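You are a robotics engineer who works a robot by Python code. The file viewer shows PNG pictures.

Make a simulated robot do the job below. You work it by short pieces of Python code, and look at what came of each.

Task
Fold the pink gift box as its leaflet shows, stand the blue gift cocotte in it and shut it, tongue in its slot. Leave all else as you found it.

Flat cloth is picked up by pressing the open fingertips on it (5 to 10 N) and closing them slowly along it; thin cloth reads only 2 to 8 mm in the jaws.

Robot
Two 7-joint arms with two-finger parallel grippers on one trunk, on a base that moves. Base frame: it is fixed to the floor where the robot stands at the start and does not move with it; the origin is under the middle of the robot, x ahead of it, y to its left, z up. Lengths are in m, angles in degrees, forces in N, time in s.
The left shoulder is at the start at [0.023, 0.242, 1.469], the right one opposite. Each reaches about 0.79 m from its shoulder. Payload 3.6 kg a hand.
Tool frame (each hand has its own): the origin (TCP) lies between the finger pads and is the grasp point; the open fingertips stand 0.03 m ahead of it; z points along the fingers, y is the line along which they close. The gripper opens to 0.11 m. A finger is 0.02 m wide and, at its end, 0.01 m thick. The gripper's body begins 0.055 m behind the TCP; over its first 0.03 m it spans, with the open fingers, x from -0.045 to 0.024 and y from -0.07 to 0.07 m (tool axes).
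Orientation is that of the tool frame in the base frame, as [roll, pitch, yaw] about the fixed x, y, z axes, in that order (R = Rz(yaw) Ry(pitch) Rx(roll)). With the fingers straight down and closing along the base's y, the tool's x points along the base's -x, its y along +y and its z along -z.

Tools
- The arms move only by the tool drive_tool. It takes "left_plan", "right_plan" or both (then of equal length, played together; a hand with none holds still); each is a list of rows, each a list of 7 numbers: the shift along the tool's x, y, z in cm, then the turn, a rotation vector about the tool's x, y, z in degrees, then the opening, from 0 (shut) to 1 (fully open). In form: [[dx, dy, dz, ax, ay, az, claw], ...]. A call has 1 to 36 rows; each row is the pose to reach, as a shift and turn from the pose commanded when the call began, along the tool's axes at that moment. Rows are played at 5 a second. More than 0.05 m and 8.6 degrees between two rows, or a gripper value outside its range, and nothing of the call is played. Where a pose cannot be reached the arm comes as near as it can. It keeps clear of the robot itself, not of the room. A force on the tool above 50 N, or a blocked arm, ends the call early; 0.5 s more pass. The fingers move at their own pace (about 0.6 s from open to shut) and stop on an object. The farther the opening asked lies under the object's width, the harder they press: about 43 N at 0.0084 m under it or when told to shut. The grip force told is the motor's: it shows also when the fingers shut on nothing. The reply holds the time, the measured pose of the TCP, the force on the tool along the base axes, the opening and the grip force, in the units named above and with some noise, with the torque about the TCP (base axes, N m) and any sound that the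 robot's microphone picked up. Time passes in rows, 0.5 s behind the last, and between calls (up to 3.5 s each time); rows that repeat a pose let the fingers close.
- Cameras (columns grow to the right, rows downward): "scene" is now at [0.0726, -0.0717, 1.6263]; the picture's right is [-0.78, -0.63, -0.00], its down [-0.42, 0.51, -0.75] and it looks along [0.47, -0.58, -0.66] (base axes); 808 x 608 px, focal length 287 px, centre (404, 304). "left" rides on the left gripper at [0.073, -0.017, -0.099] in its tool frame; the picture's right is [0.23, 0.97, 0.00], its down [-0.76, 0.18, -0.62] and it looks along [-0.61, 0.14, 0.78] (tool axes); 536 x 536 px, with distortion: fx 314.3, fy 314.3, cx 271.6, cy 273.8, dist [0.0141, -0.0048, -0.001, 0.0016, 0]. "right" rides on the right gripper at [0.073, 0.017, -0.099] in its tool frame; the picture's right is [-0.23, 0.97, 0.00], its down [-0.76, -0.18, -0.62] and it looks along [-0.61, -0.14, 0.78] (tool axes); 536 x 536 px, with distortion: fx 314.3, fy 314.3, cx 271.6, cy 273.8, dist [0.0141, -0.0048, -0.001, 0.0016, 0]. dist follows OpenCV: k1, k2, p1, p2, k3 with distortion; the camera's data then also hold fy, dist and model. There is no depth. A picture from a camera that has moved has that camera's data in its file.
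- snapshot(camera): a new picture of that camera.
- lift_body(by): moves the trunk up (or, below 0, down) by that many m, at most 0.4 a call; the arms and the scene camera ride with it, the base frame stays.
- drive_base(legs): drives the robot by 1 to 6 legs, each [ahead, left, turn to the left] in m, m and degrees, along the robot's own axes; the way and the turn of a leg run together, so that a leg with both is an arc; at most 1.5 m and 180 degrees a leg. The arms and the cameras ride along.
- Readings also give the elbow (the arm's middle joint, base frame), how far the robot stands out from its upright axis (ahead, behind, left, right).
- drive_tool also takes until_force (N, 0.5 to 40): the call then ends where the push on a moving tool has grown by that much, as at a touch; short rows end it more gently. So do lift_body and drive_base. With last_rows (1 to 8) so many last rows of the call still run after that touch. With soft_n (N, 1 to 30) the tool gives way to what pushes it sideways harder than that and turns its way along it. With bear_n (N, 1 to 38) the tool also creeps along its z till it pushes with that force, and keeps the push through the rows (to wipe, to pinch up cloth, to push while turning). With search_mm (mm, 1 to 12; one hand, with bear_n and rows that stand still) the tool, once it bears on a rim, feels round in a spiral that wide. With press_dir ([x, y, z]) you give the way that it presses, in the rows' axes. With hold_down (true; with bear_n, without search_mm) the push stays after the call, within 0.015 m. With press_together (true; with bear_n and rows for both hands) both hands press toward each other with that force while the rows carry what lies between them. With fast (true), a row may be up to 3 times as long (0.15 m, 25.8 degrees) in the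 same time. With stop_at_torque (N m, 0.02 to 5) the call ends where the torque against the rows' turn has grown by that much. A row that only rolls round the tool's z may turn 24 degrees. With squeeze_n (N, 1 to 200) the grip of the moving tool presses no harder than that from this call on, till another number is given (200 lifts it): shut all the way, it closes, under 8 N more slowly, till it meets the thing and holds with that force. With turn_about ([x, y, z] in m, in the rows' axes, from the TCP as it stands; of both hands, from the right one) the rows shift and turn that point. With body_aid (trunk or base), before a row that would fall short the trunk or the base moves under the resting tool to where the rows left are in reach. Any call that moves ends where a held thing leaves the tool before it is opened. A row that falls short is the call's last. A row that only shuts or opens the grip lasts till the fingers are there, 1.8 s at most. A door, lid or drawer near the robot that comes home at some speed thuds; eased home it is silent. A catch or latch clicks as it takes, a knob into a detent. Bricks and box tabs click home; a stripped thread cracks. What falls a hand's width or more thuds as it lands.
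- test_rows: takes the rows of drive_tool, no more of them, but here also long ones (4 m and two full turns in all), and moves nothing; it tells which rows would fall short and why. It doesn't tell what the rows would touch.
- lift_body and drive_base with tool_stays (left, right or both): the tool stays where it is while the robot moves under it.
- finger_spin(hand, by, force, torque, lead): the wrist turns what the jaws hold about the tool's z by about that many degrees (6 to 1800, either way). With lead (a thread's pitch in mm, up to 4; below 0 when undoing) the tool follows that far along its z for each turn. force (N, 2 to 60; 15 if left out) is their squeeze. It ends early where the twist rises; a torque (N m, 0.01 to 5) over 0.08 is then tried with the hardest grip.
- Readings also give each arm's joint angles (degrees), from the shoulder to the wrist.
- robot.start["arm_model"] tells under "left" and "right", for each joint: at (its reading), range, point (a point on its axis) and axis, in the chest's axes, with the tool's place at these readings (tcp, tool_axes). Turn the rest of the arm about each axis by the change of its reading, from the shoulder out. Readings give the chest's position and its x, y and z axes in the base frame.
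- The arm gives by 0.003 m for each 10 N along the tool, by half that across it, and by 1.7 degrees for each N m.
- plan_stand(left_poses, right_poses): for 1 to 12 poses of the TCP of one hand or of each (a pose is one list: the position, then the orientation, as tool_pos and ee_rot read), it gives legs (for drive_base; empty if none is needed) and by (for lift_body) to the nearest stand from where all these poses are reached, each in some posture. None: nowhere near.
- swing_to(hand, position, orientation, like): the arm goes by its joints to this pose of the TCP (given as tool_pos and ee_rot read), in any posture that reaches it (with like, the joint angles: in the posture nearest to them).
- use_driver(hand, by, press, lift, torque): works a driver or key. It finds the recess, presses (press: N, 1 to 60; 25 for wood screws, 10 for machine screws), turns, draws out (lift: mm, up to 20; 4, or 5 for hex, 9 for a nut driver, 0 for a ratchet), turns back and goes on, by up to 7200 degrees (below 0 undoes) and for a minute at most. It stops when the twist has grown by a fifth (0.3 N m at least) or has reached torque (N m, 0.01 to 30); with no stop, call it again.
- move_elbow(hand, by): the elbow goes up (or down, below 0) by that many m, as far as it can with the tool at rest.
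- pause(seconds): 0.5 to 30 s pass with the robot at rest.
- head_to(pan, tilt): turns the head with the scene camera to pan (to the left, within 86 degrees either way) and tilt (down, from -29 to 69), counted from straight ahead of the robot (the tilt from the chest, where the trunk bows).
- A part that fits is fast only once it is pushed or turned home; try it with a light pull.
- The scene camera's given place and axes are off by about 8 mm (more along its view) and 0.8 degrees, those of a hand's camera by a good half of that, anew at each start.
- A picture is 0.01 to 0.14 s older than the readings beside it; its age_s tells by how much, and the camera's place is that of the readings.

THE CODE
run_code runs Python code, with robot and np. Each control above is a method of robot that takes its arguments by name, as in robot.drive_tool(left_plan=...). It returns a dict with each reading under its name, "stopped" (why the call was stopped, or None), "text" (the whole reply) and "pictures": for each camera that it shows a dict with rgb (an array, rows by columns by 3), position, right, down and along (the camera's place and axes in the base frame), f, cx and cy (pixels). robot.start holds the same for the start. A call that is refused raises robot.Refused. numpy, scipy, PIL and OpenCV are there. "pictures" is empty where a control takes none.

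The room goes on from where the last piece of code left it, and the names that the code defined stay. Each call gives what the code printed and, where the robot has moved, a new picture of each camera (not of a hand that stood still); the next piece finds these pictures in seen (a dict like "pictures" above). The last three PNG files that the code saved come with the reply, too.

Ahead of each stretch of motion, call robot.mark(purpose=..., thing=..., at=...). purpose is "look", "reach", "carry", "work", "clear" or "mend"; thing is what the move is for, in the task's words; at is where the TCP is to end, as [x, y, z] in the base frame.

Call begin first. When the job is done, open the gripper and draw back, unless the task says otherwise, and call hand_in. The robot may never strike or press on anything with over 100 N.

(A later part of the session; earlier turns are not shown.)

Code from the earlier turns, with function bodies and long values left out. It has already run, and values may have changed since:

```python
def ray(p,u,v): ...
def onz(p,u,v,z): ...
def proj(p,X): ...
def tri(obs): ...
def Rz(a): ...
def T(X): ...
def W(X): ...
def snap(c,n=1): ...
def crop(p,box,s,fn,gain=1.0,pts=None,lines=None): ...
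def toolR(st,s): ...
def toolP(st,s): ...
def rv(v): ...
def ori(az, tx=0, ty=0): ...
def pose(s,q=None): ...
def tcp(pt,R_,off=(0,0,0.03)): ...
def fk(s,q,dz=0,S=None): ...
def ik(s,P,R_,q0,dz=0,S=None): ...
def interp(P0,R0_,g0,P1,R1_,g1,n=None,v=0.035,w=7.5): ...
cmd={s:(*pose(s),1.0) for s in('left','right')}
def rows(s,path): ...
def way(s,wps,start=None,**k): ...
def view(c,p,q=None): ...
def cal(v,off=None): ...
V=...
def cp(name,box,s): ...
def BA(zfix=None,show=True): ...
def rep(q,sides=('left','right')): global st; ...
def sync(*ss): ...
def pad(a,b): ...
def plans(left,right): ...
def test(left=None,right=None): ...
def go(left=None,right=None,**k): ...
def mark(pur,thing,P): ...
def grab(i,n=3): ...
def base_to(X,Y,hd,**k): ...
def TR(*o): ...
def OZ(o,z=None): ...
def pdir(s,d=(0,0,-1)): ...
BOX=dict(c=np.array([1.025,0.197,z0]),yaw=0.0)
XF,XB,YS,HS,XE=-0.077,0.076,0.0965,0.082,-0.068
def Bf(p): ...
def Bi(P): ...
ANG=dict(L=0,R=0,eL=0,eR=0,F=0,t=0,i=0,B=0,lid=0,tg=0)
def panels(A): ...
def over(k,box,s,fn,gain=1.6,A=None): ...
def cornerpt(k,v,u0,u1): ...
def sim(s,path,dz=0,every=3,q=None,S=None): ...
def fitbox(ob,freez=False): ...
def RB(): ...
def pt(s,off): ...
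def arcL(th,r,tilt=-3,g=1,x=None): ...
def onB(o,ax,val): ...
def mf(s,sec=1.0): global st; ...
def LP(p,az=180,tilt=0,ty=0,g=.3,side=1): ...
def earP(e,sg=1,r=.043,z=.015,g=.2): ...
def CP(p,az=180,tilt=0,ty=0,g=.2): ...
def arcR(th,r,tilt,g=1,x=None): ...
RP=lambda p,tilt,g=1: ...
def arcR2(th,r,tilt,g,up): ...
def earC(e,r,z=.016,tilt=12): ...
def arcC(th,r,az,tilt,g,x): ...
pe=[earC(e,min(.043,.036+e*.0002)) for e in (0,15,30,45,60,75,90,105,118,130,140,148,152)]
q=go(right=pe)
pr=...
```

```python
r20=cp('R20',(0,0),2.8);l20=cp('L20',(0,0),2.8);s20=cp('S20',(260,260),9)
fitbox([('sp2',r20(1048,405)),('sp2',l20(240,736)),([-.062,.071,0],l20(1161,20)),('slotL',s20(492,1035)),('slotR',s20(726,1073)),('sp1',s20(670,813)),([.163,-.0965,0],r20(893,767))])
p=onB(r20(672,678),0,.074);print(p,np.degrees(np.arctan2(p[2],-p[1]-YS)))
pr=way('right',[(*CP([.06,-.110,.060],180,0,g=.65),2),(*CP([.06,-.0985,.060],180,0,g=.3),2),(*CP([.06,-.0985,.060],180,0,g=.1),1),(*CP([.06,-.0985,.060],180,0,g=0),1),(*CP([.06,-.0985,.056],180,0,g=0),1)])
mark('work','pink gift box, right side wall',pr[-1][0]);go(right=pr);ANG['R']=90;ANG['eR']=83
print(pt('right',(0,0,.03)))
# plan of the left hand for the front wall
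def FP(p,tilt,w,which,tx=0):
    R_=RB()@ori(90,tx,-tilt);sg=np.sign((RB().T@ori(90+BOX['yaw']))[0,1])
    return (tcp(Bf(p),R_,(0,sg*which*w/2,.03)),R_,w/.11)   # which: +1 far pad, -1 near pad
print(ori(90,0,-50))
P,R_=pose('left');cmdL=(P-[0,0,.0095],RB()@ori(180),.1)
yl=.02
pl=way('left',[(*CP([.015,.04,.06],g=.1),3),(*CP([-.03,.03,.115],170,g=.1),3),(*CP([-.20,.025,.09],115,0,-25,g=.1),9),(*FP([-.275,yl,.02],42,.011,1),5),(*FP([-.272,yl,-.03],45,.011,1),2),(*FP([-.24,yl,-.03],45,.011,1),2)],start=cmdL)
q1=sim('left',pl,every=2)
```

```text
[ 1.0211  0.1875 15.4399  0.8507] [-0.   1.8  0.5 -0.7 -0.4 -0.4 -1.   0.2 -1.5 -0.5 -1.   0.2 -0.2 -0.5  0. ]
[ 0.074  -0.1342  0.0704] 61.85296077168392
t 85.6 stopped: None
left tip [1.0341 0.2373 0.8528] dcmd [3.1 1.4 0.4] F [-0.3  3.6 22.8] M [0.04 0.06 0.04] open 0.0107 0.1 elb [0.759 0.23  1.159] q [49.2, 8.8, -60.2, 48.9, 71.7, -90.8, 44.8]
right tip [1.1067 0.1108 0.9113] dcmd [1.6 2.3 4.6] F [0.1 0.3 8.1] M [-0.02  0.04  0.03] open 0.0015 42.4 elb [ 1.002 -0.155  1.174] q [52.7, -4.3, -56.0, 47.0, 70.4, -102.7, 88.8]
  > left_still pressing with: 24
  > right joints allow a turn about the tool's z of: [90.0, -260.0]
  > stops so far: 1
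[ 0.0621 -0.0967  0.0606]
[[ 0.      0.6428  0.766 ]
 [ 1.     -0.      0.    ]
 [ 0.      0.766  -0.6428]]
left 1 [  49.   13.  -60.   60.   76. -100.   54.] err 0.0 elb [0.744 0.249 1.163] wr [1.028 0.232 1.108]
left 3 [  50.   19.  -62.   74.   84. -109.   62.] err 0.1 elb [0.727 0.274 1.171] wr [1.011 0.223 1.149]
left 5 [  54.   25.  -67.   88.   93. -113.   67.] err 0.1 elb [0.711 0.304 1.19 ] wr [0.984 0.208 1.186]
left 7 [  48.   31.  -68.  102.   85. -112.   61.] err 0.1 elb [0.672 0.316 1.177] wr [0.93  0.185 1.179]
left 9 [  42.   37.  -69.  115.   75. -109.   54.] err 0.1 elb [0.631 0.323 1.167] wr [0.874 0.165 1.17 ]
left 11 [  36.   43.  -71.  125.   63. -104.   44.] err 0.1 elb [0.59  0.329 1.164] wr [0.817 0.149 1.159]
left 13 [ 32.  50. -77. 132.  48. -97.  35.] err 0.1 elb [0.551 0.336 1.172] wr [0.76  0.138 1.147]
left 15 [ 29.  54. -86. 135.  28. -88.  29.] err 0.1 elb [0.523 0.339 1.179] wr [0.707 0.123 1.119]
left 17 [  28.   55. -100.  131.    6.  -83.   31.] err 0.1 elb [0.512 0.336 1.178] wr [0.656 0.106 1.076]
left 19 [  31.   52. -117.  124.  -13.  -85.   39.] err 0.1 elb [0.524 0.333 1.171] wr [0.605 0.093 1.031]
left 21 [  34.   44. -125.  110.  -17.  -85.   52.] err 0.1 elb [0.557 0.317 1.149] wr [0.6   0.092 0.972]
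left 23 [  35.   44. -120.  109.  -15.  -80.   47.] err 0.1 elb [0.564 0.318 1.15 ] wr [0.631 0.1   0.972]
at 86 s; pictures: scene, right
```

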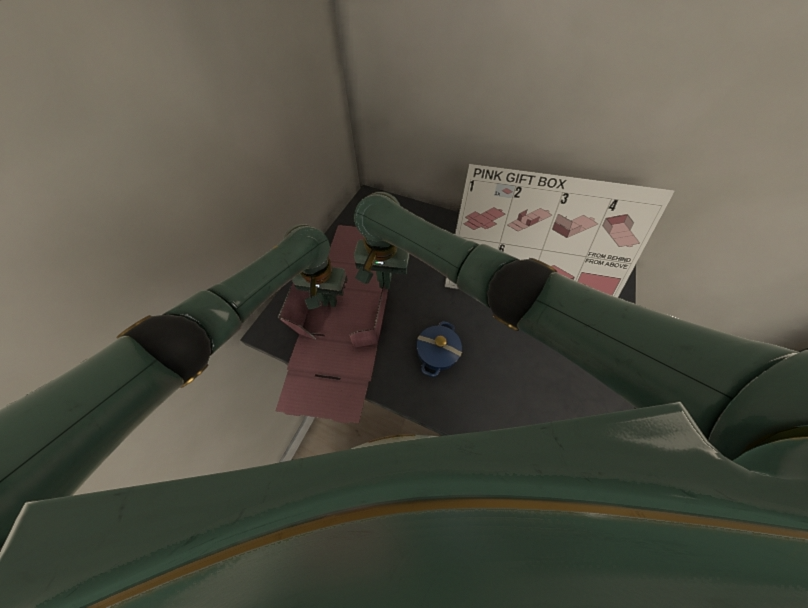

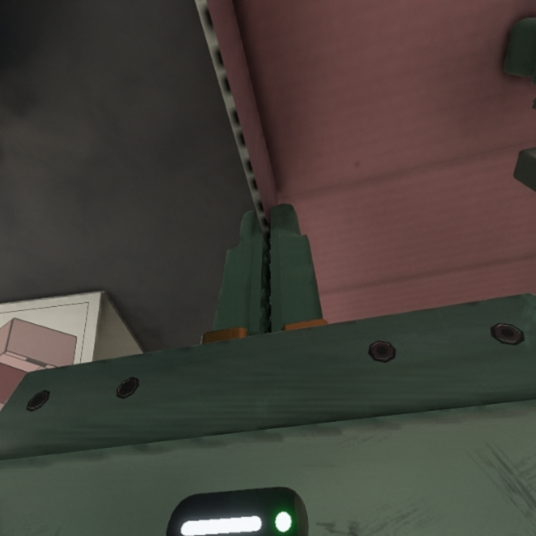

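```python
def polar(ps,r): a=np.radians(ps);return [XF-r*np.cos(a),yl,r*np.sin(a)]
yl=.015
pl=way('left',[(*CP([.015,.035,.06],g=.1),3),(*CP([-.03,.02,.10],172,g=.1),2),(*CP([-.12,.012,.075],150,0,-6,g=.1),4),(*CP([-.22,yl,.03],110,0,-22,g=.1),6),(*FP([-.282,yl,.012],35,0,1),4),(*FP([-.278,yl,-.025],38,0,1),2),(*FP([-.246,yl,-.027],40,0,1),2)],start=cmdL)
q1=sim('left',pl,every=2)
pA=[FP(polar(ps,r),tl,w,1) for ps,r,tl,w in ((-7,.165,42,0),(0,.162,45,0),(10,.158,48,0),(20,.153,50,0),(32,.148,52,.01),(44,.143,54,.03),(56,.139,55,.05),(68,.136,55,.07),(80,.134,55,.075),(92,.133,55,.075),(104,.133,55,.075))]
q2=sim('left',pA,every=2,q=q1)
print()
for j3 in (-150,-135,-60,-40,-20,0):
    q,e=ik('left',*pl[-1][:2],np.array([35+(-120-j3)*.65,30,j3,110,0,-80,30]));print(q.round(0),round(e,1),fk('left',q)[2][3].round(3))
    sim('left',pA,every=4,q=q)
```

```text
left 1 [  49.   12.  -60.   60.   76. -100.   54.] err 0.0 elb [0.745 0.247 1.163] wr [1.029 0.229 1.108]
left 3 [  50.   19.  -63.   77.   85. -109.   64.] err 0.1 elb [0.725 0.275 1.17 ] wr [1.007 0.212 1.151]
left 5 [  49.   26.  -68.   93.   87. -111.   65.] err 0.1 elb [0.693 0.3   1.172] wr [0.96  0.189 1.164]
left 7 [  43.   32.  -69.  105.   81. -108.   59.] err 0.1 elb [0.654 0.309 1.16 ] wr [0.907 0.17  1.151]
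left 9 [  37.   37.  -71.  114.   70. -105.   50.] err 0.1 elb [0.615 0.313 1.151] wr [0.855 0.152 1.136]
left 11 [ 32.  42. -75. 121.  57. -98.  40.] err 0.1 elb [0.581 0.318 1.151] wr [0.804 0.137 1.116]
left 13 [ 30.  47. -83. 125.  41. -89.  30.] err 0.1 elb [0.551 0.325 1.158] wr [0.752 0.125 1.096]
left 15 [ 28.  51. -93. 127.  24. -83.  26.] err 0.1 elb [0.531 0.329 1.166] wr [0.7   0.113 1.075]
left 17 [  29.   52. -104.  127.    6.  -82.   28.] err 0.1 elb [0.521 0.331 1.17 ] wr [0.649 0.099 1.054]
left 19 [  31.   50. -114.  121.   -6.  -81.   34.] err 0.1 elb [0.53  0.327 1.163] wr [0.621 0.092 1.021]
left 21 [  32.   47. -116.  115.   -9.  -79.   38.] err 0.1 elb [0.546 0.322 1.155] wr [0.631 0.095 0.996]
left 22 [  33.   46. -115.  113.   -9.  -77.   37.] err 0.1 elb [0.553 0.321 1.154] wr [0.644 0.099 0.992]
left 1 [  32.   48. -114.  117.  -13.  -81.   39.] err 0.0 elb [0.544 0.325 1.159] wr [0.637 0.097 1.006]
left 3 [  34.   51. -113.  125.  -14.  -85.   37.] err 0.0 elb [0.538 0.336 1.173] wr [0.642 0.098 1.044]
left 5 [  37.   52. -110.  129.  -12.  -86.   35.] err 0.0 elb [0.546 0.343 1.181] wr [0.664 0.104 1.067]
left 7 [  42.   49. -108.  127.   -7.  -84.   33.] err 0.0 elb [0.568 0.346 1.186] wr [0.701 0.115 1.074]
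left 9 [  48.   46. -106.  122.   -0.  -79.   30.] err 0.0 elb [0.601 0.348 1.192] wr [0.753 0.129 1.079]
left 10 [  51.   43. -105.  117.    2.  -76.   29.] err 0.0 elb [0.619 0.346 1.194] wr [0.779 0.136 1.075]

[  45.   40. -131.  113.   -3.  -85.   51.] 0.0 [0.607 0.328 1.165]
left 3 [  48.   46. -129.  125.   -8.  -94.   50.] err 0.0 elb [0.59  0.345 1.186] wr [0.642 0.098 1.044]
left 7 [  56.   45. -125.  127.   -2.  -92.   46.] err 0.0 elb [0.617 0.356 1.21 ] wr [0.701 0.115 1.074]
left 10 [  65.   38. -122.  117.    5.  -81.   43.] err 0.0 elb [0.665 0.353 1.229] wr [0.779 0.136 1.075]
[  43.   41. -128.  113.   -5.  -83.   49.] 0.0 [0.596 0.327 1.163]
left 3 [  45.   47. -126.  125.   -9.  -93.   47.] err 0.0 elb [0.58  0.345 1.183] wr [0.642 0.098 1.044]
left 7 [  54.   46. -122.  127.   -3.  -90.   43.] err 0.0 elb [0.608 0.355 1.205] wr [0.701 0.115 1.074]
left 10 [  62.   39. -119.  117.    4.  -80.   40.] err 0.0 elb [0.656 0.353 1.223] wr [0.779 0.136 1.075]
[  1.  48. -74. 113. -16. -62.   9.] 0.0 [0.456 0.27  1.131]
left 3 [ -1.  52. -72. 125. -22. -67.  11.] err 0.0 elb [0.444 0.282 1.148] wr [0.642 0.098 1.044]
left 7 [  8.  49. -68. 127. -13. -68.   4.] err 0.0 elb [0.48  0.29  1.139] wr [0.701 0.115 1.074]
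left 10 [ 20.  42. -68. 117.  -1. -66.  -2.] err 0.0 elb [0.541 0.293 1.126] wr [0.779 0.136 1.075]
[ -9.  45. -63. 113. -17. -57.  -1.] 0.0 [0.433 0.246 1.126]
left 3 [-11.  49. -60. 125. -23. -61.   2.] err 0.0 elb [0.42  0.257 1.141] wr [0.642 0.098 1.044]
left 7 [ -2.  46. -58. 127. -13. -64.  -5.] err 0.0 elb [0.458 0.264 1.126] wr [0.701 0.115 1.074]
left 10 [ 12.  38. -58. 117.  -1. -63. -11.] err 0.0 elb [0.524 0.268 1.109] wr [0.779 0.136 1.075]
[-24.  36. -41. 113. -15. -48. -24.] 0.0 [0.394 0.18  1.115]
left 3 [-28.  38. -37. 125. -21. -48. -22.] err 0.0 elb [0.378 0.183 1.129] wr [0.642 0.098 1.044]
left 7 [-17.  35. -38. 127. -11. -54. -27.] err 0.0 elb [0.424 0.196 1.103] wr [0.701 0.115 1.074]
left 10 [ -1.  29. -41. 117.   0. -58. -32.] err 0.0 elb [0.499 0.206 1.08 ] wr [0.779 0.136 1.075]
[-21.  39. -46. 113. -16. -50. -17.] 0.0 [0.403 0.199 1.118]
left 3 [-24.  41. -43. 125. -22. -52. -15.] err 0.0 elb [0.387 0.205 1.132] wr [0.642 0.098 1.044]
left 7 [-13.  38. -43. 127. -12. -57. -21.] err 0.0 elb [0.432 0.215 1.109] wr [0.701 0.115 1.074]
left 10 [  2.  32. -45. 117.  -0. -59. -26.] err 0.0 elb [0.504 0.224 1.087] wr [0.779 0.136 1.075]
at 86 s; pictures: none, as the robot has not moved
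```

```python
cmd['left']=cmdL
mark('reach','pink gift box, front wall',pl[8][0]);go(pl[:9])
q=robot.move_elbow(hand='left',by=-0.055);rep(q);sync('left')
pl=way('left',[(*CP([-.22,yl,.03],110,0,-22,g=.1),6),(*FP([-.282,yl,.012],35,0,1),4),(*FP([-.278,yl,-.025],38,0,1),2),(*FP([-.250,yl,-.027],40,0,1),2)])
q1=sim('left',pl,every=2);q2=sim('left',pA,every=3,q=q1);test(pl+pA)
grab(21);over('L21',(0,0,536,400),2.8,'a.png')
```

```text
t 88.6 stopped: None
left tip [0.8988 0.1683 0.926 ] dcmd [-3.4  1.3  0.3] F [-0.3  0.5 -0.3] M [0.02 0.02 0.01] open 0.0107 0.2 elb [0.625 0.304 1.141] q [35.5, 34.2, -64.2, 111.4, 76.1, -110.6, 53.5]
right tip [1.1071 0.1115 0.9114] dcmd [2.1 3.  4.7] F [-1.9 -3.  12.3] M [-0.1   0.09  0.04] open 0.0015 42.7 elb [ 1.002 -0.155  1.174] q [52.7, -4.3, -56.1, 47.2, 70.4, -103.0, 89.1]
  > left joints allow a turn about the tool's z of: [230.0, -150.0]
  > stops so far: 1
t 89.6 stopped: None
left tip [0.899  0.1677 0.9265] dcmd [-3.2  0.8  0.8] F [0.3 1.  0.2] M [0.01 0.04 0.02] open 0.0107 0.0 elb [0.602 0.231 1.085] q [18.7, 22.9, -41.7, 111.4, 71.7, -127.4, 46.3]
right tip [1.1071 0.1114 0.9114] dcmd [2.1 2.9 4.7] F [-1.7 -2.3 11.6] M [-0.08  0.09  0.04] open 0.0015 43.2 elb [ 1.002 -0.155  1.174] q [52.7, -4.3, -56.0, 47.2, 70.4, -102.9, 89.0]
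  > stops so far: 1
left 1 [  14.   30.  -47.  119.   60. -116.   32.] err 0.0 elb [0.558 0.245 1.09 ] wr [0.828 0.145 1.127]
left 3 [  10.   38.  -55.  124.   47. -101.   21.] err 0.1 elb [0.521 0.266 1.107] wr [0.777 0.131 1.107]
left 5 [  9.  46. -64. 127.  32. -87.  12.] err 0.1 elb [0.492 0.287 1.13 ] wr [0.726 0.121 1.085]
left 7 [ 10.  52. -77. 128.  14. -80.  13.] err 0.1 elb [0.477 0.3   1.148] wr [0.675 0.105 1.065]
left 9 [ 12.  55. -90. 126.  -6. -76.  17.] err 0.2 elb [0.47  0.309 1.16 ] wr [0.624 0.093 1.043]
left 11 [ 15.  51. -97. 116. -14. -72.  25.] err 0.2 elb [0.489 0.304 1.147] wr [0.619 0.092 0.999]
left 13 [ 18.  49. -96. 114. -14. -71.  24.] err 0.2 elb [0.502 0.303 1.143] wr [0.64  0.098 0.992]
left 2 [ 17.  52. -95. 122. -19. -75.  26.] err 0.0 elb [0.491 0.312 1.155] wr [0.635 0.097 1.025]
left 5 [ 21.  54. -92. 129. -16. -78.  23.] err 0.0 elb [0.501 0.323 1.164] wr [0.664 0.104 1.067]
left 8 [ 29.  49. -88. 125.  -6. -76.  18.] err 0.0 elb [0.541 0.328 1.161] wr [0.726 0.122 1.078]
left 10 [ 36.  44. -87. 118.  -0. -71.  15.] err 0.0 elb [0.579 0.327 1.16 ] wr [0.779 0.136 1.075]
test: every row is in reach
at 90 s; pictures: scene, left, a.png
```

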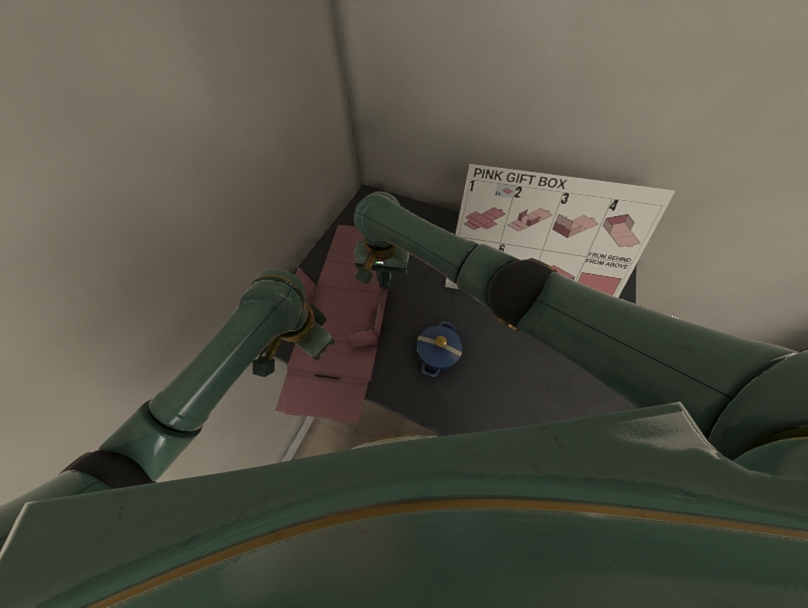

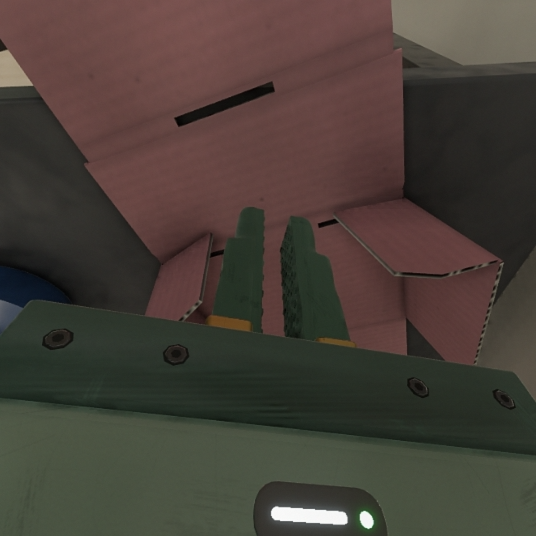

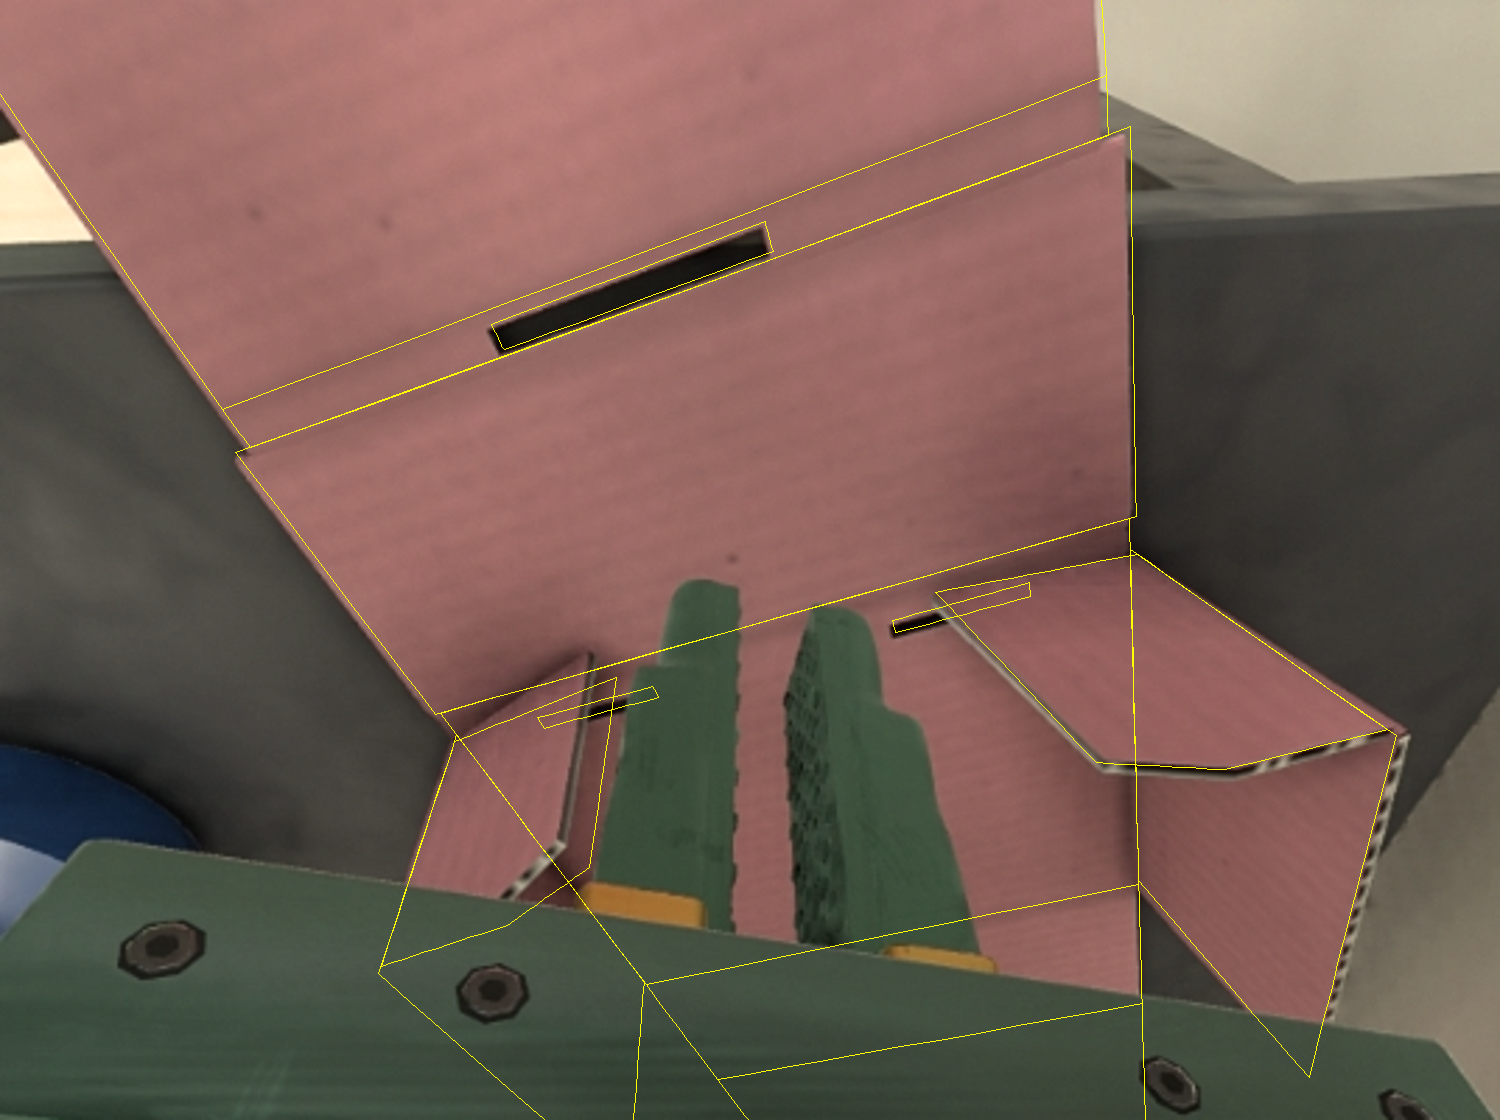

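```python
ANG['eR']=74
mark('reach','pink gift box, front wall',pl[-1][0]);q=go(pl)
if not q['stopped']:
    mark('work','pink gift box, front wall',pA[6][0]);go(pA[:7]);grab(22)
    A=dict(ANG,F=40,t=22,i=15)
    over('L22',(0,0,536,400),2.8,'a.png',A=A);over('S22',(260,260,420,420),8,'b.png',A=A)
```

```text
t 93.0 stopped: None
left tip [0.7772 0.135  0.8218] dcmd [ 1.  -0.4 -2. ] F [ 1.  -0.4 -0.3] M [-0.02 -0.01  0.01] open 0.0 33.4 elb [0.449 0.262 1.13 ] q [-3.1, 47.2, -70.8, 113.4, -17.8, -60.6, 6.8]
right tip [1.1072 0.1115 0.9114] dcmd [2.2 3.  4.7] F [-2.7 -1.6 11.9] M [-0.07  0.08  0.03] open 0.0015 42.0 elb [ 1.002 -0.155  1.174] q [52.7, -4.3, -56.0, 47.2, 70.4, -102.9, 89.0]
  > left joints allow a turn about the tool's z of: [240.0, -250.0]
  > stops so far: 1
t 94.7 stopped: None
left tip [0.8519 0.1584 0.9454] dcmd [-2.3  1.5 -0.2] F [-1.4  1.4  1.2] M [ 0.02 -0.1   0.07] open 0.0503 0.0 elb [0.457 0.283 1.139] q [0.9, 50.2, -65.5, 128.9, -17.9, -66.8, 4.4]
right tip [1.1062 0.1128 0.9103] dcmd [1.2 3.9 3.6] F [ 0.3  3.1 10.7] M [0.26 0.18 0.05] open 0.0015 42.9 elb [ 1.005 -0.157  1.178] q [52.6, -4.1, -55.9, 47.6, 70.3, -102.3, 88.7]
  > left joints allow a turn about the tool's z of: [240.0, -240.0]
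  > stops so far: 1
at 95 s; pictures: scene, left, a.png, b.png
```

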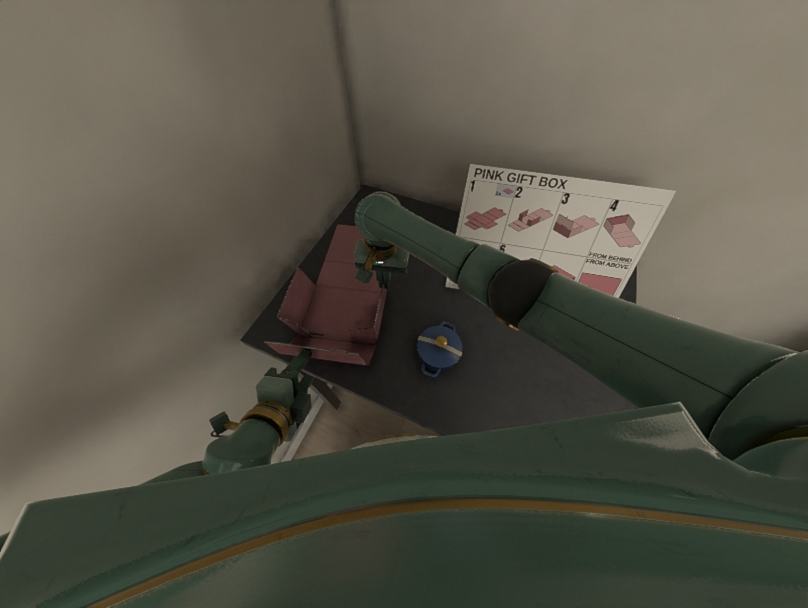

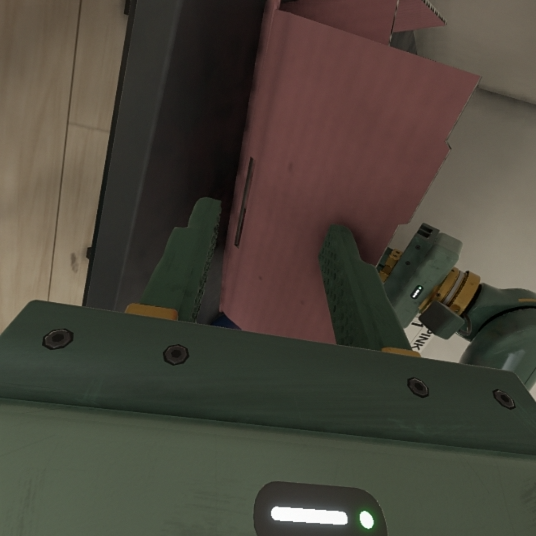

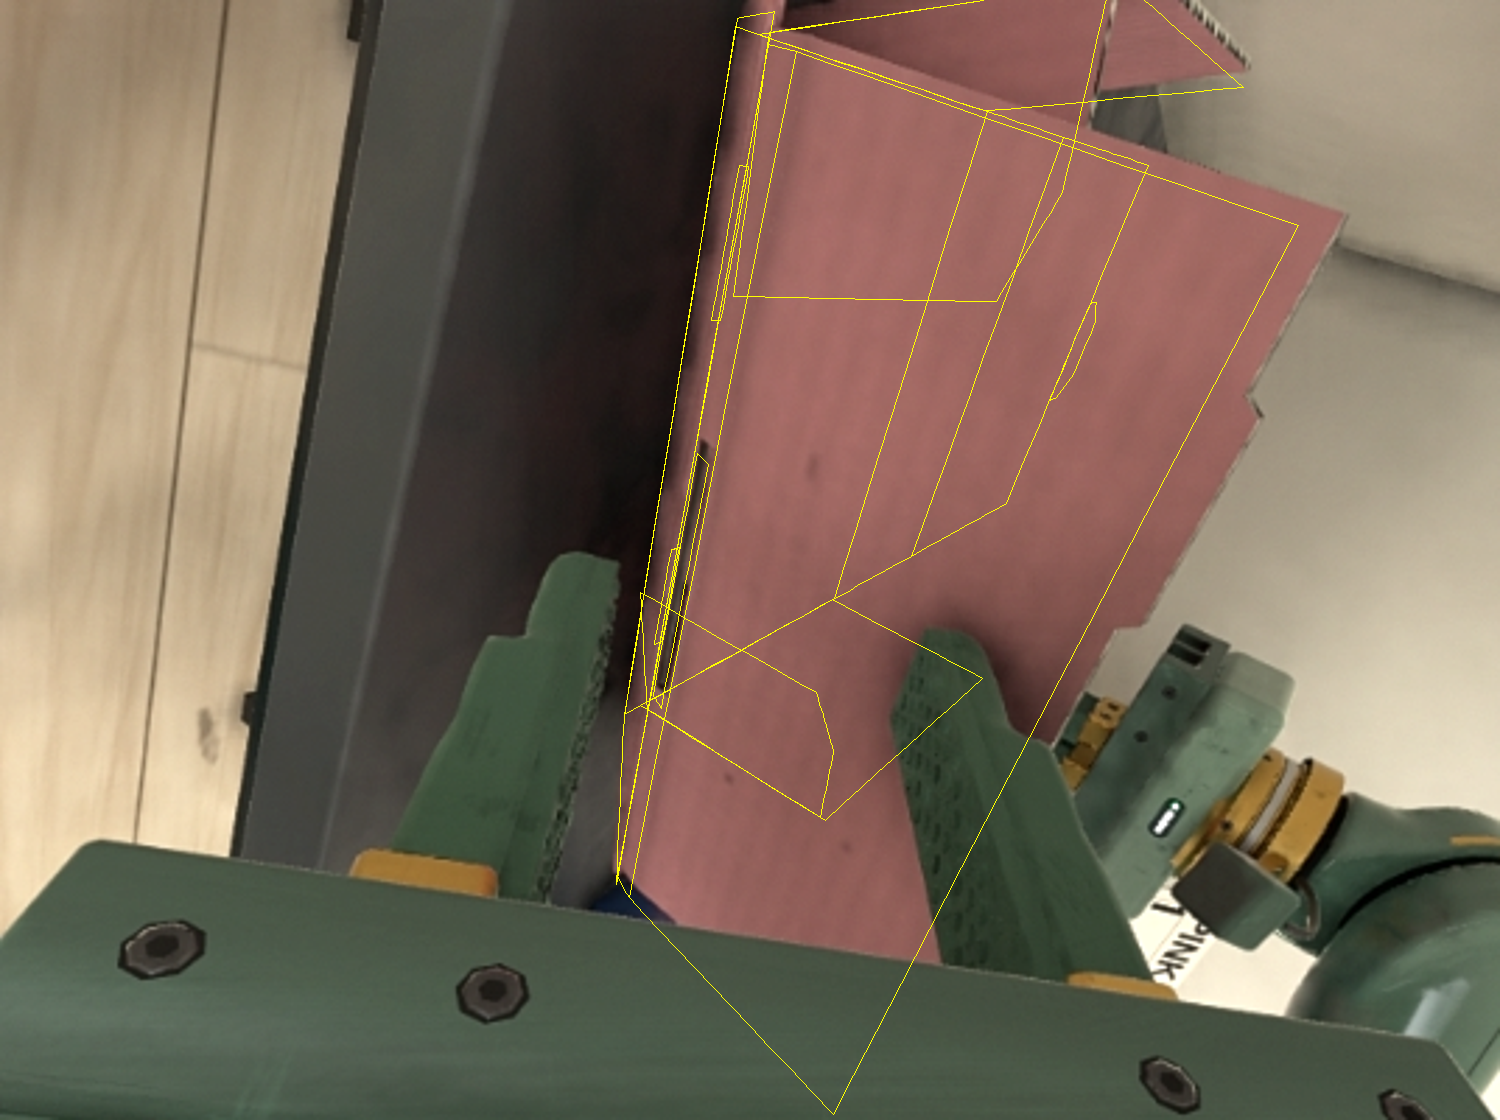

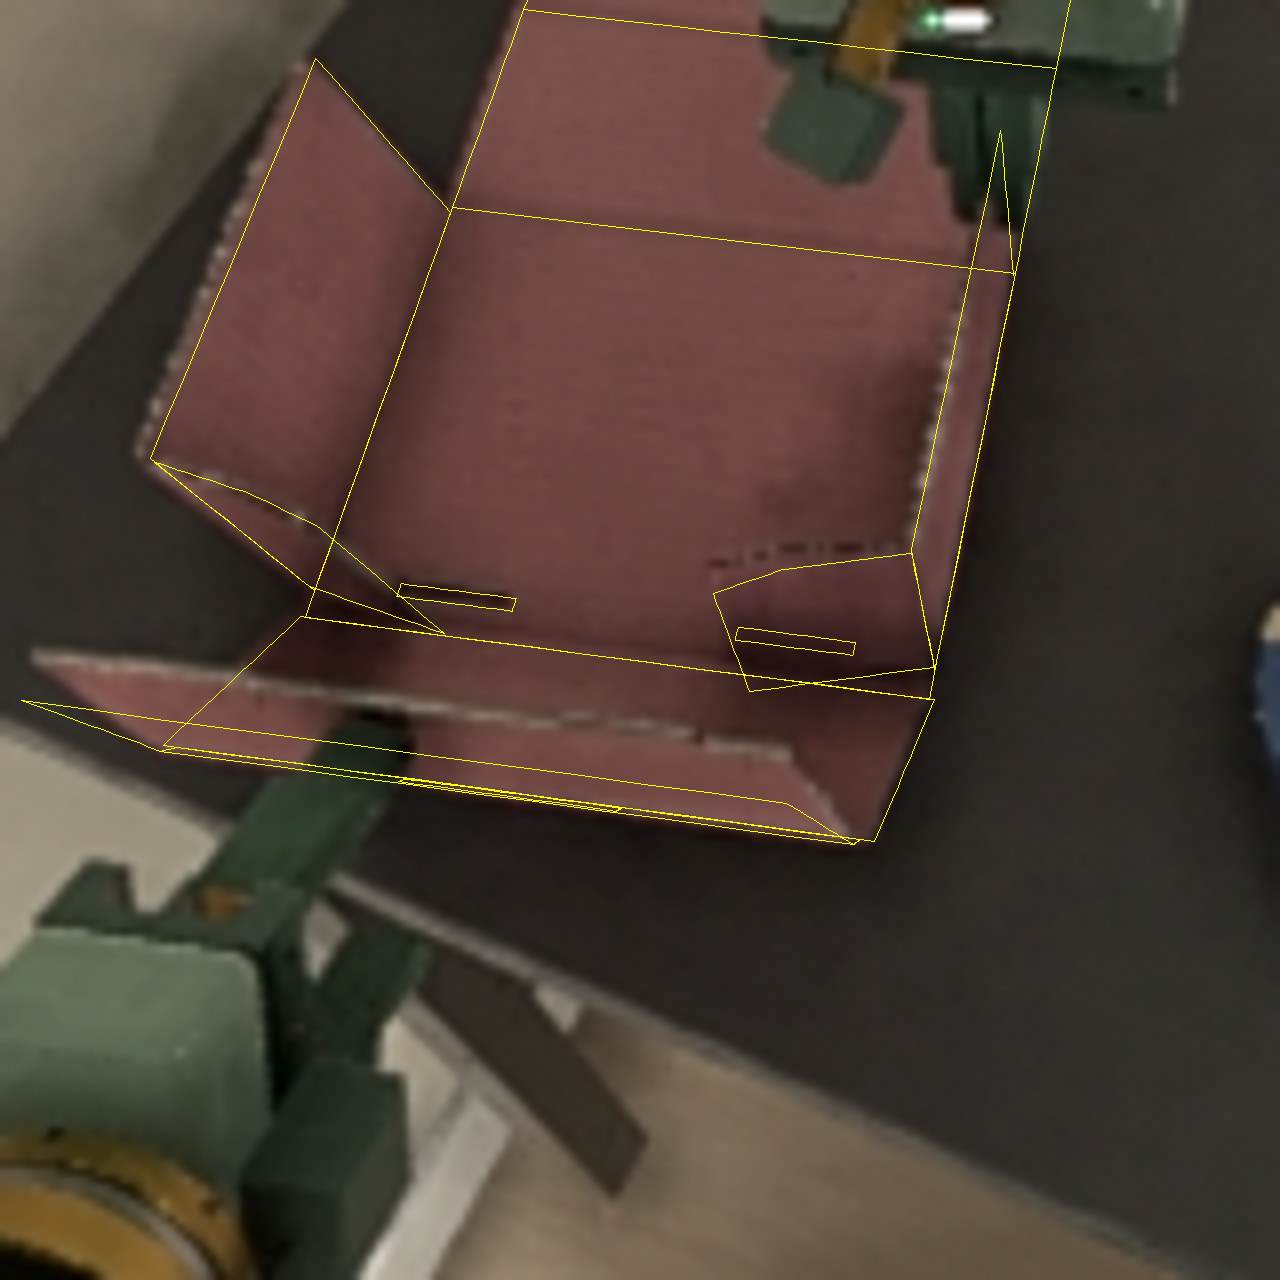

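```python
pl=[FP([x,yl,z],tl,w,-1) for x,z,tl,w in ((-.168,.066,58,.068),(-.148,.063,61,.075),(-.127,.062,62,.075),(-.108,.062,62,.075),(-.093,.062,62,.075),(-.084,.062,60,.075),(-.0815,.062,55,.075),(-.081,.063,48,.075))]
sim('left',pl)
mark('work','pink gift box, front wall',pl[-1][0]);go(pl);grab(23)
A=dict(ANG,F=89,t=35,i=25,eL=85,eR=85)
print(pt('left',(0,.0375,.03)),pt('left',(0,-.0375,.03)))
over('L23',(0,0,536,400),2.8,'a.png',A=A);over('S23',(260,260,420,420),8,'b.png',A=A)
```

```text
left 2 [  7.  44. -65. 120. -23. -61.   5.] err 0.0 elb [0.491 0.277 1.121] wr [0.724 0.121 1.049]
left 5 [ 14.  40. -65. 115. -13. -60.  -0.] err 0.0 elb [0.527 0.279 1.115] wr [0.771 0.134 1.055]
left 7 [ 21.  39. -64. 116.  12. -70. -10.] err 0.1 elb [0.558 0.289 1.121] wr [0.806 0.144 1.089]
t 96.8 stopped: None
left tip [0.9623 0.187  0.9414] dcmd [-1.  -0.  -0.2] F [-1.1  0.5  1.7] M [ 0.01 -0.11  0.06] open 0.0756 0.9 elb [0.556 0.29  1.122] q [21.0, 39.2, -64.3, 116.3, 11.8, -69.9, -9.3]
right tip [1.1062 0.1126 0.9103] dcmd [1.3 3.8 3.6] F [ 1.   3.8 10. ] M [0.24 0.09 0.  ] open 0.0015 42.7 elb [ 1.006 -0.156  1.178] q [52.6, -4.1, -55.9, 47.4, 70.3, -102.1, 88.7]
  > left joints allow a turn about the tool's z of: [230.0, -150.0]
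  > stops so far: 1
[-0.0318  0.0151  0.1187] [-0.0818  0.0152  0.0627]
at 97 s; pictures: scene, left, a.png, b.png
```

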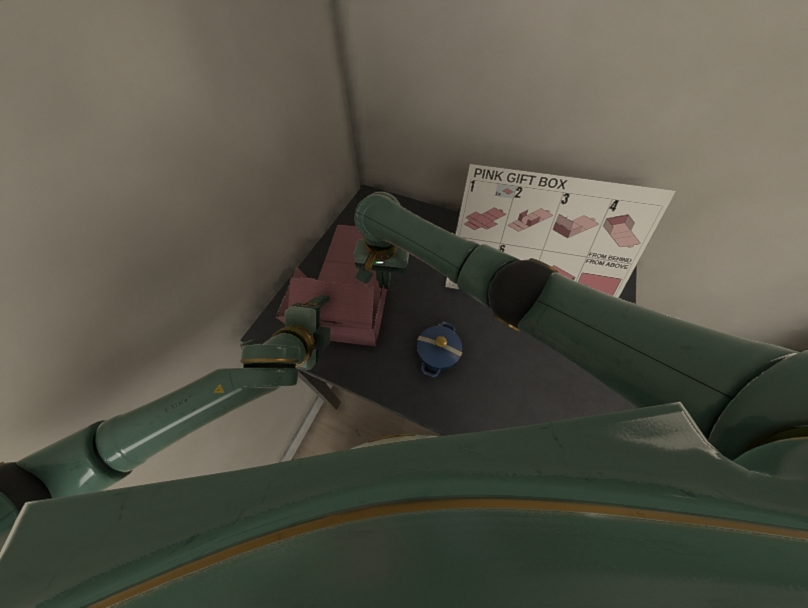

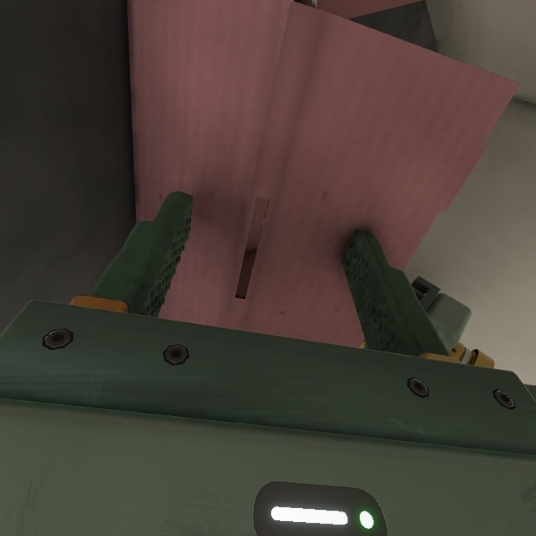

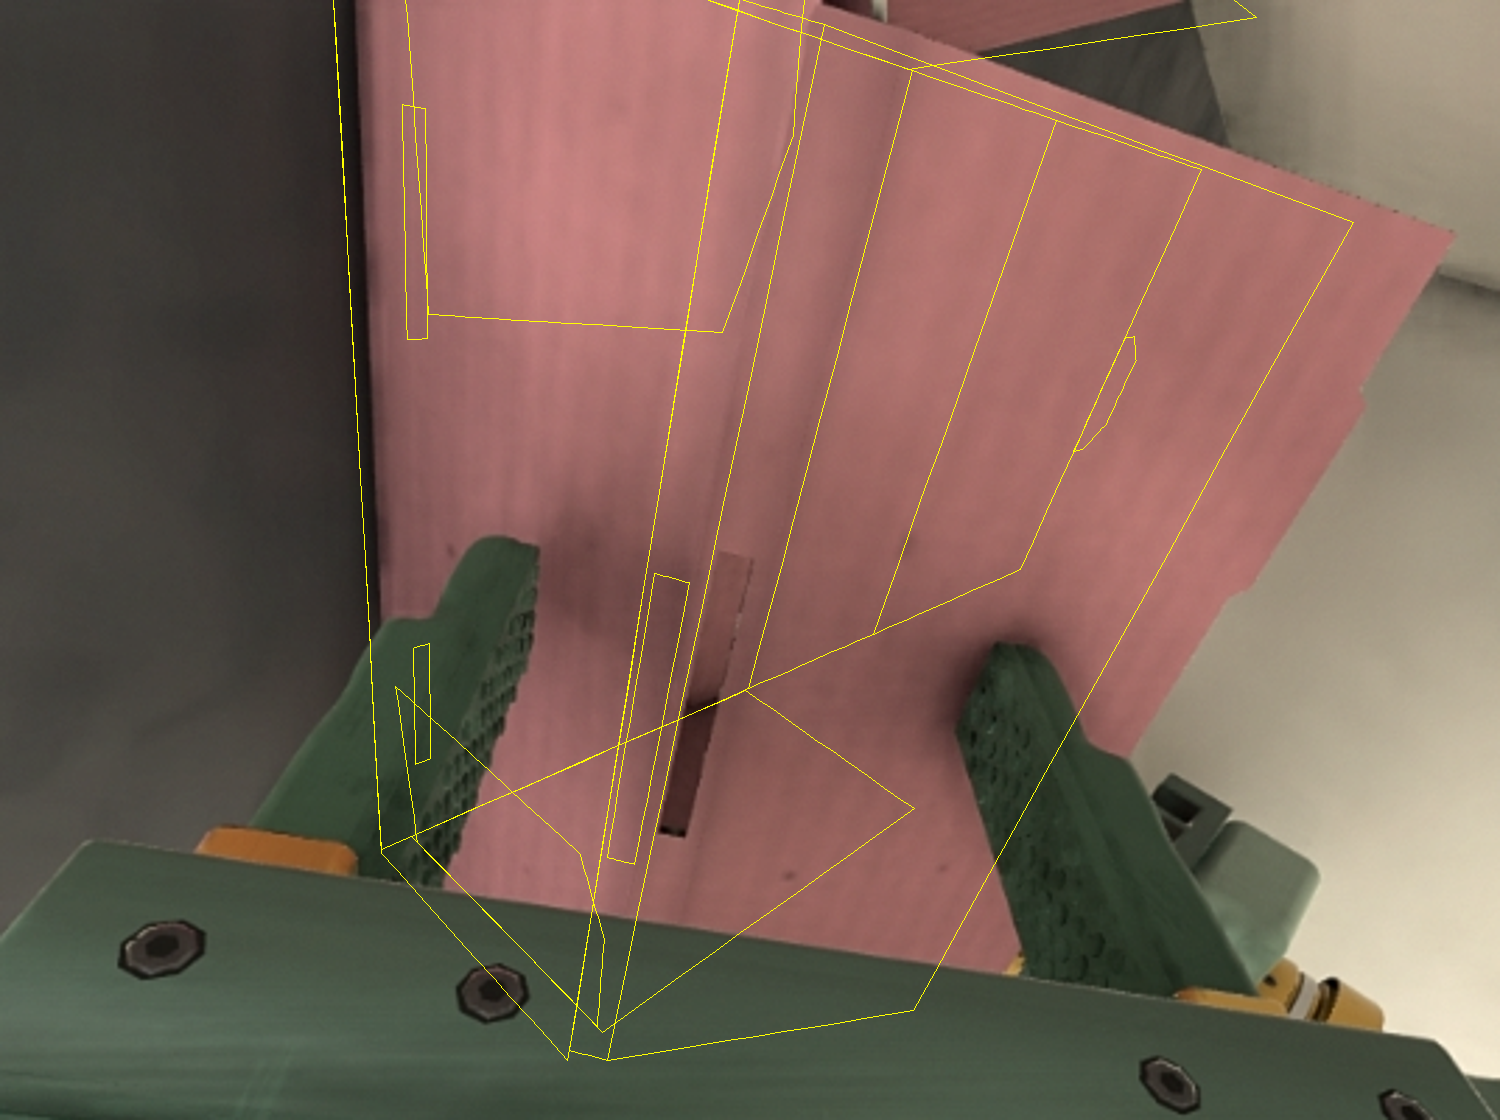

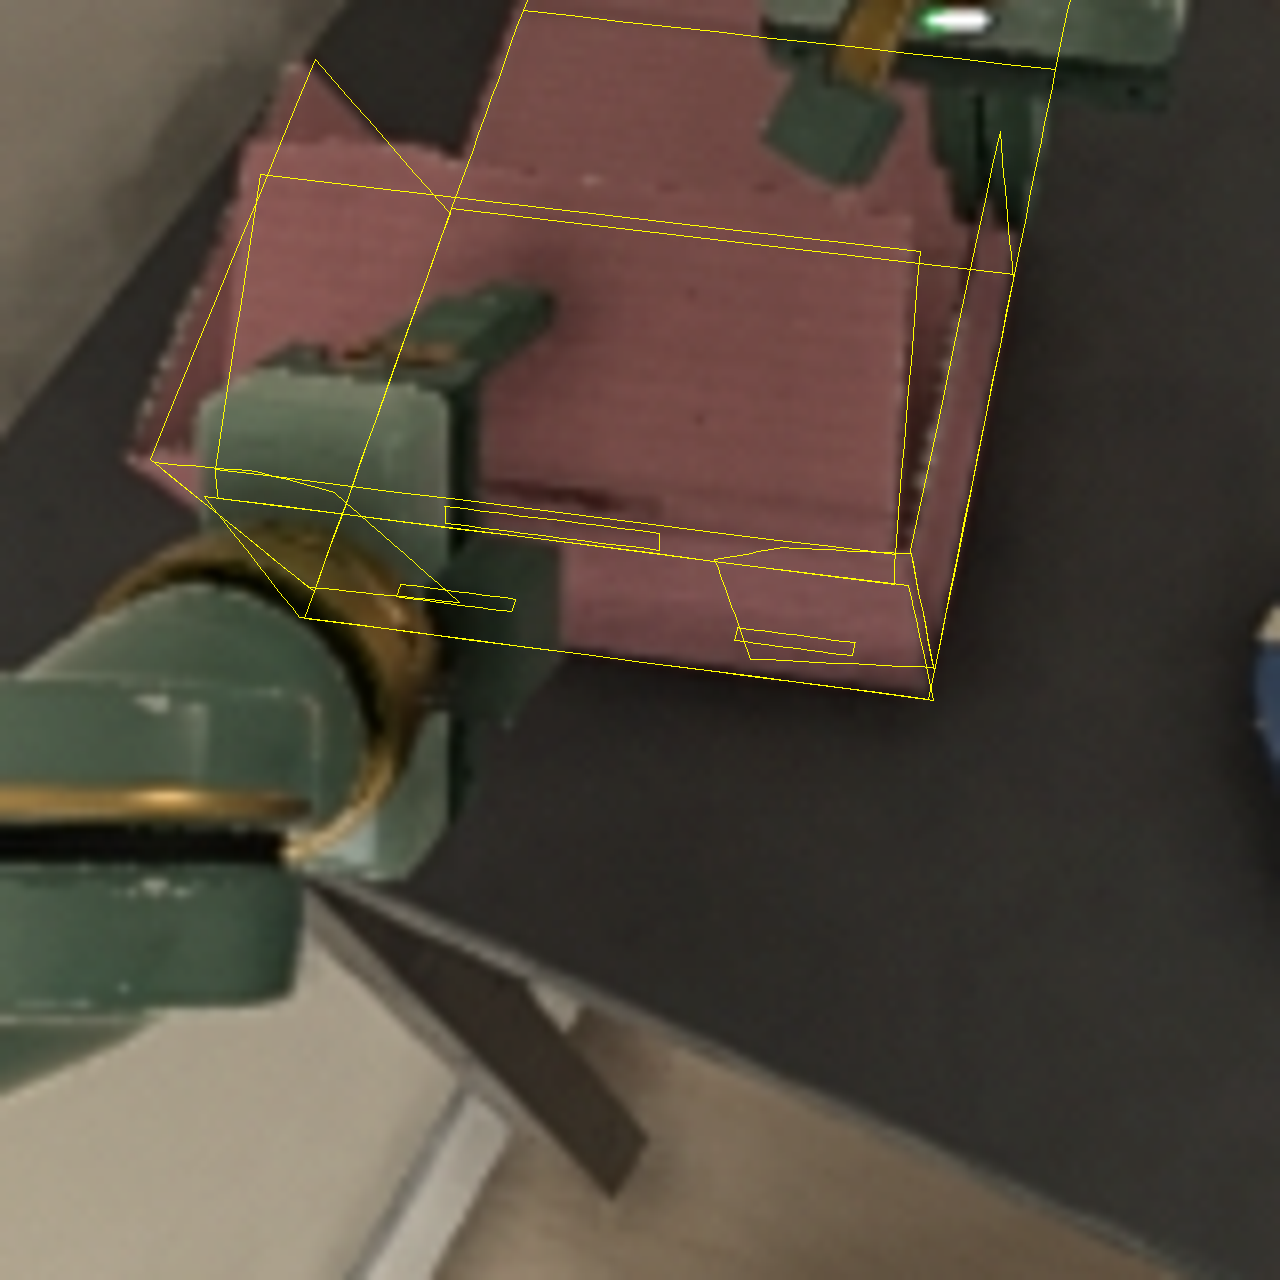

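```python
pl=[FP([x,yl,z],tl,w,-1) for x,z,tl,w in ((-.0805,.063,40,.074),(-.080,.063,32,.072),(-.080,.063,24,.070),(-.0795,.063,16,.069),(-.079,.062,8,.068),(-.079,.058,2,.066),(-.079,.048,0,.058),(-.079,.039,0,.048),(-.079,.032,0,.038),(-.079,.027,0,.030))]
sim('left',pl)
if test(pl):
    mark('work','pink gift box, inner wall',pl[-1][0]);go(pl,squeeze_n=15);grab(24)
    A=dict(ANG,F=91,t=70,i=95,eL=85,eR=85)
    print(pt('left',(0,.015,.03)),pt('left',(0,-.015,.03)))
    crop(V['L24'],(0,0,536,400),2.8,'a.png',1.7);over('S24',(260,260,420,420),8,'b.png',A=A)
```

```text
left 2 [ 34.  32. -63. 107.  52. -92. -16.] err 0.1 elb [0.625 0.294 1.132] wr [0.884 0.165 1.129]
left 5 [  42.   22.  -62.   88.   79. -109.  -18.] err 0.1 elb [0.69  0.276 1.144] wr [0.965 0.188 1.13 ]
left 8 [  39.   22.  -61.   85.   76. -107.  -20.] err 0.1 elb [0.682 0.266 1.132] wr [0.959 0.186 1.103]
left 9 [  38.   22.  -61.   85.   75. -107.  -21.] err 0.1 elb [0.679 0.265 1.129] wr [0.955 0.185 1.098]
test: every row is in reach
t 99.5 stopped: None
left tip [0.9638 0.1856 0.8894] dcmd [ 7.   0.4 11.7] F [11.1  3.2 24.6] M [ 0.21 -0.99  0.04] open 0.0522 7.1 elb [0.677 0.27  1.134] q [39.8, 23.0, -62.4, 87.8, 74.9, -105.2, -19.1]
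right tip [1.1056 0.1129 0.9116] dcmd [0.7 4.  4.9] F [-3.6  0.7 11. ] M [0.14 0.45 0.19] open 0.0015 43.7 elb [ 1.004 -0.157  1.176] q [52.5, -4.1, -56.0, 47.6, 70.4, -102.1, 88.4]
  > left joints allow a turn about the tool's z of: [150.0, -210.0]
  > stops so far: 1
[-0.0407  0.0135  0.0394] [-0.0707  0.0134  0.038 ]
at 100 s; pictures: scene, left, a.png, b.png
```

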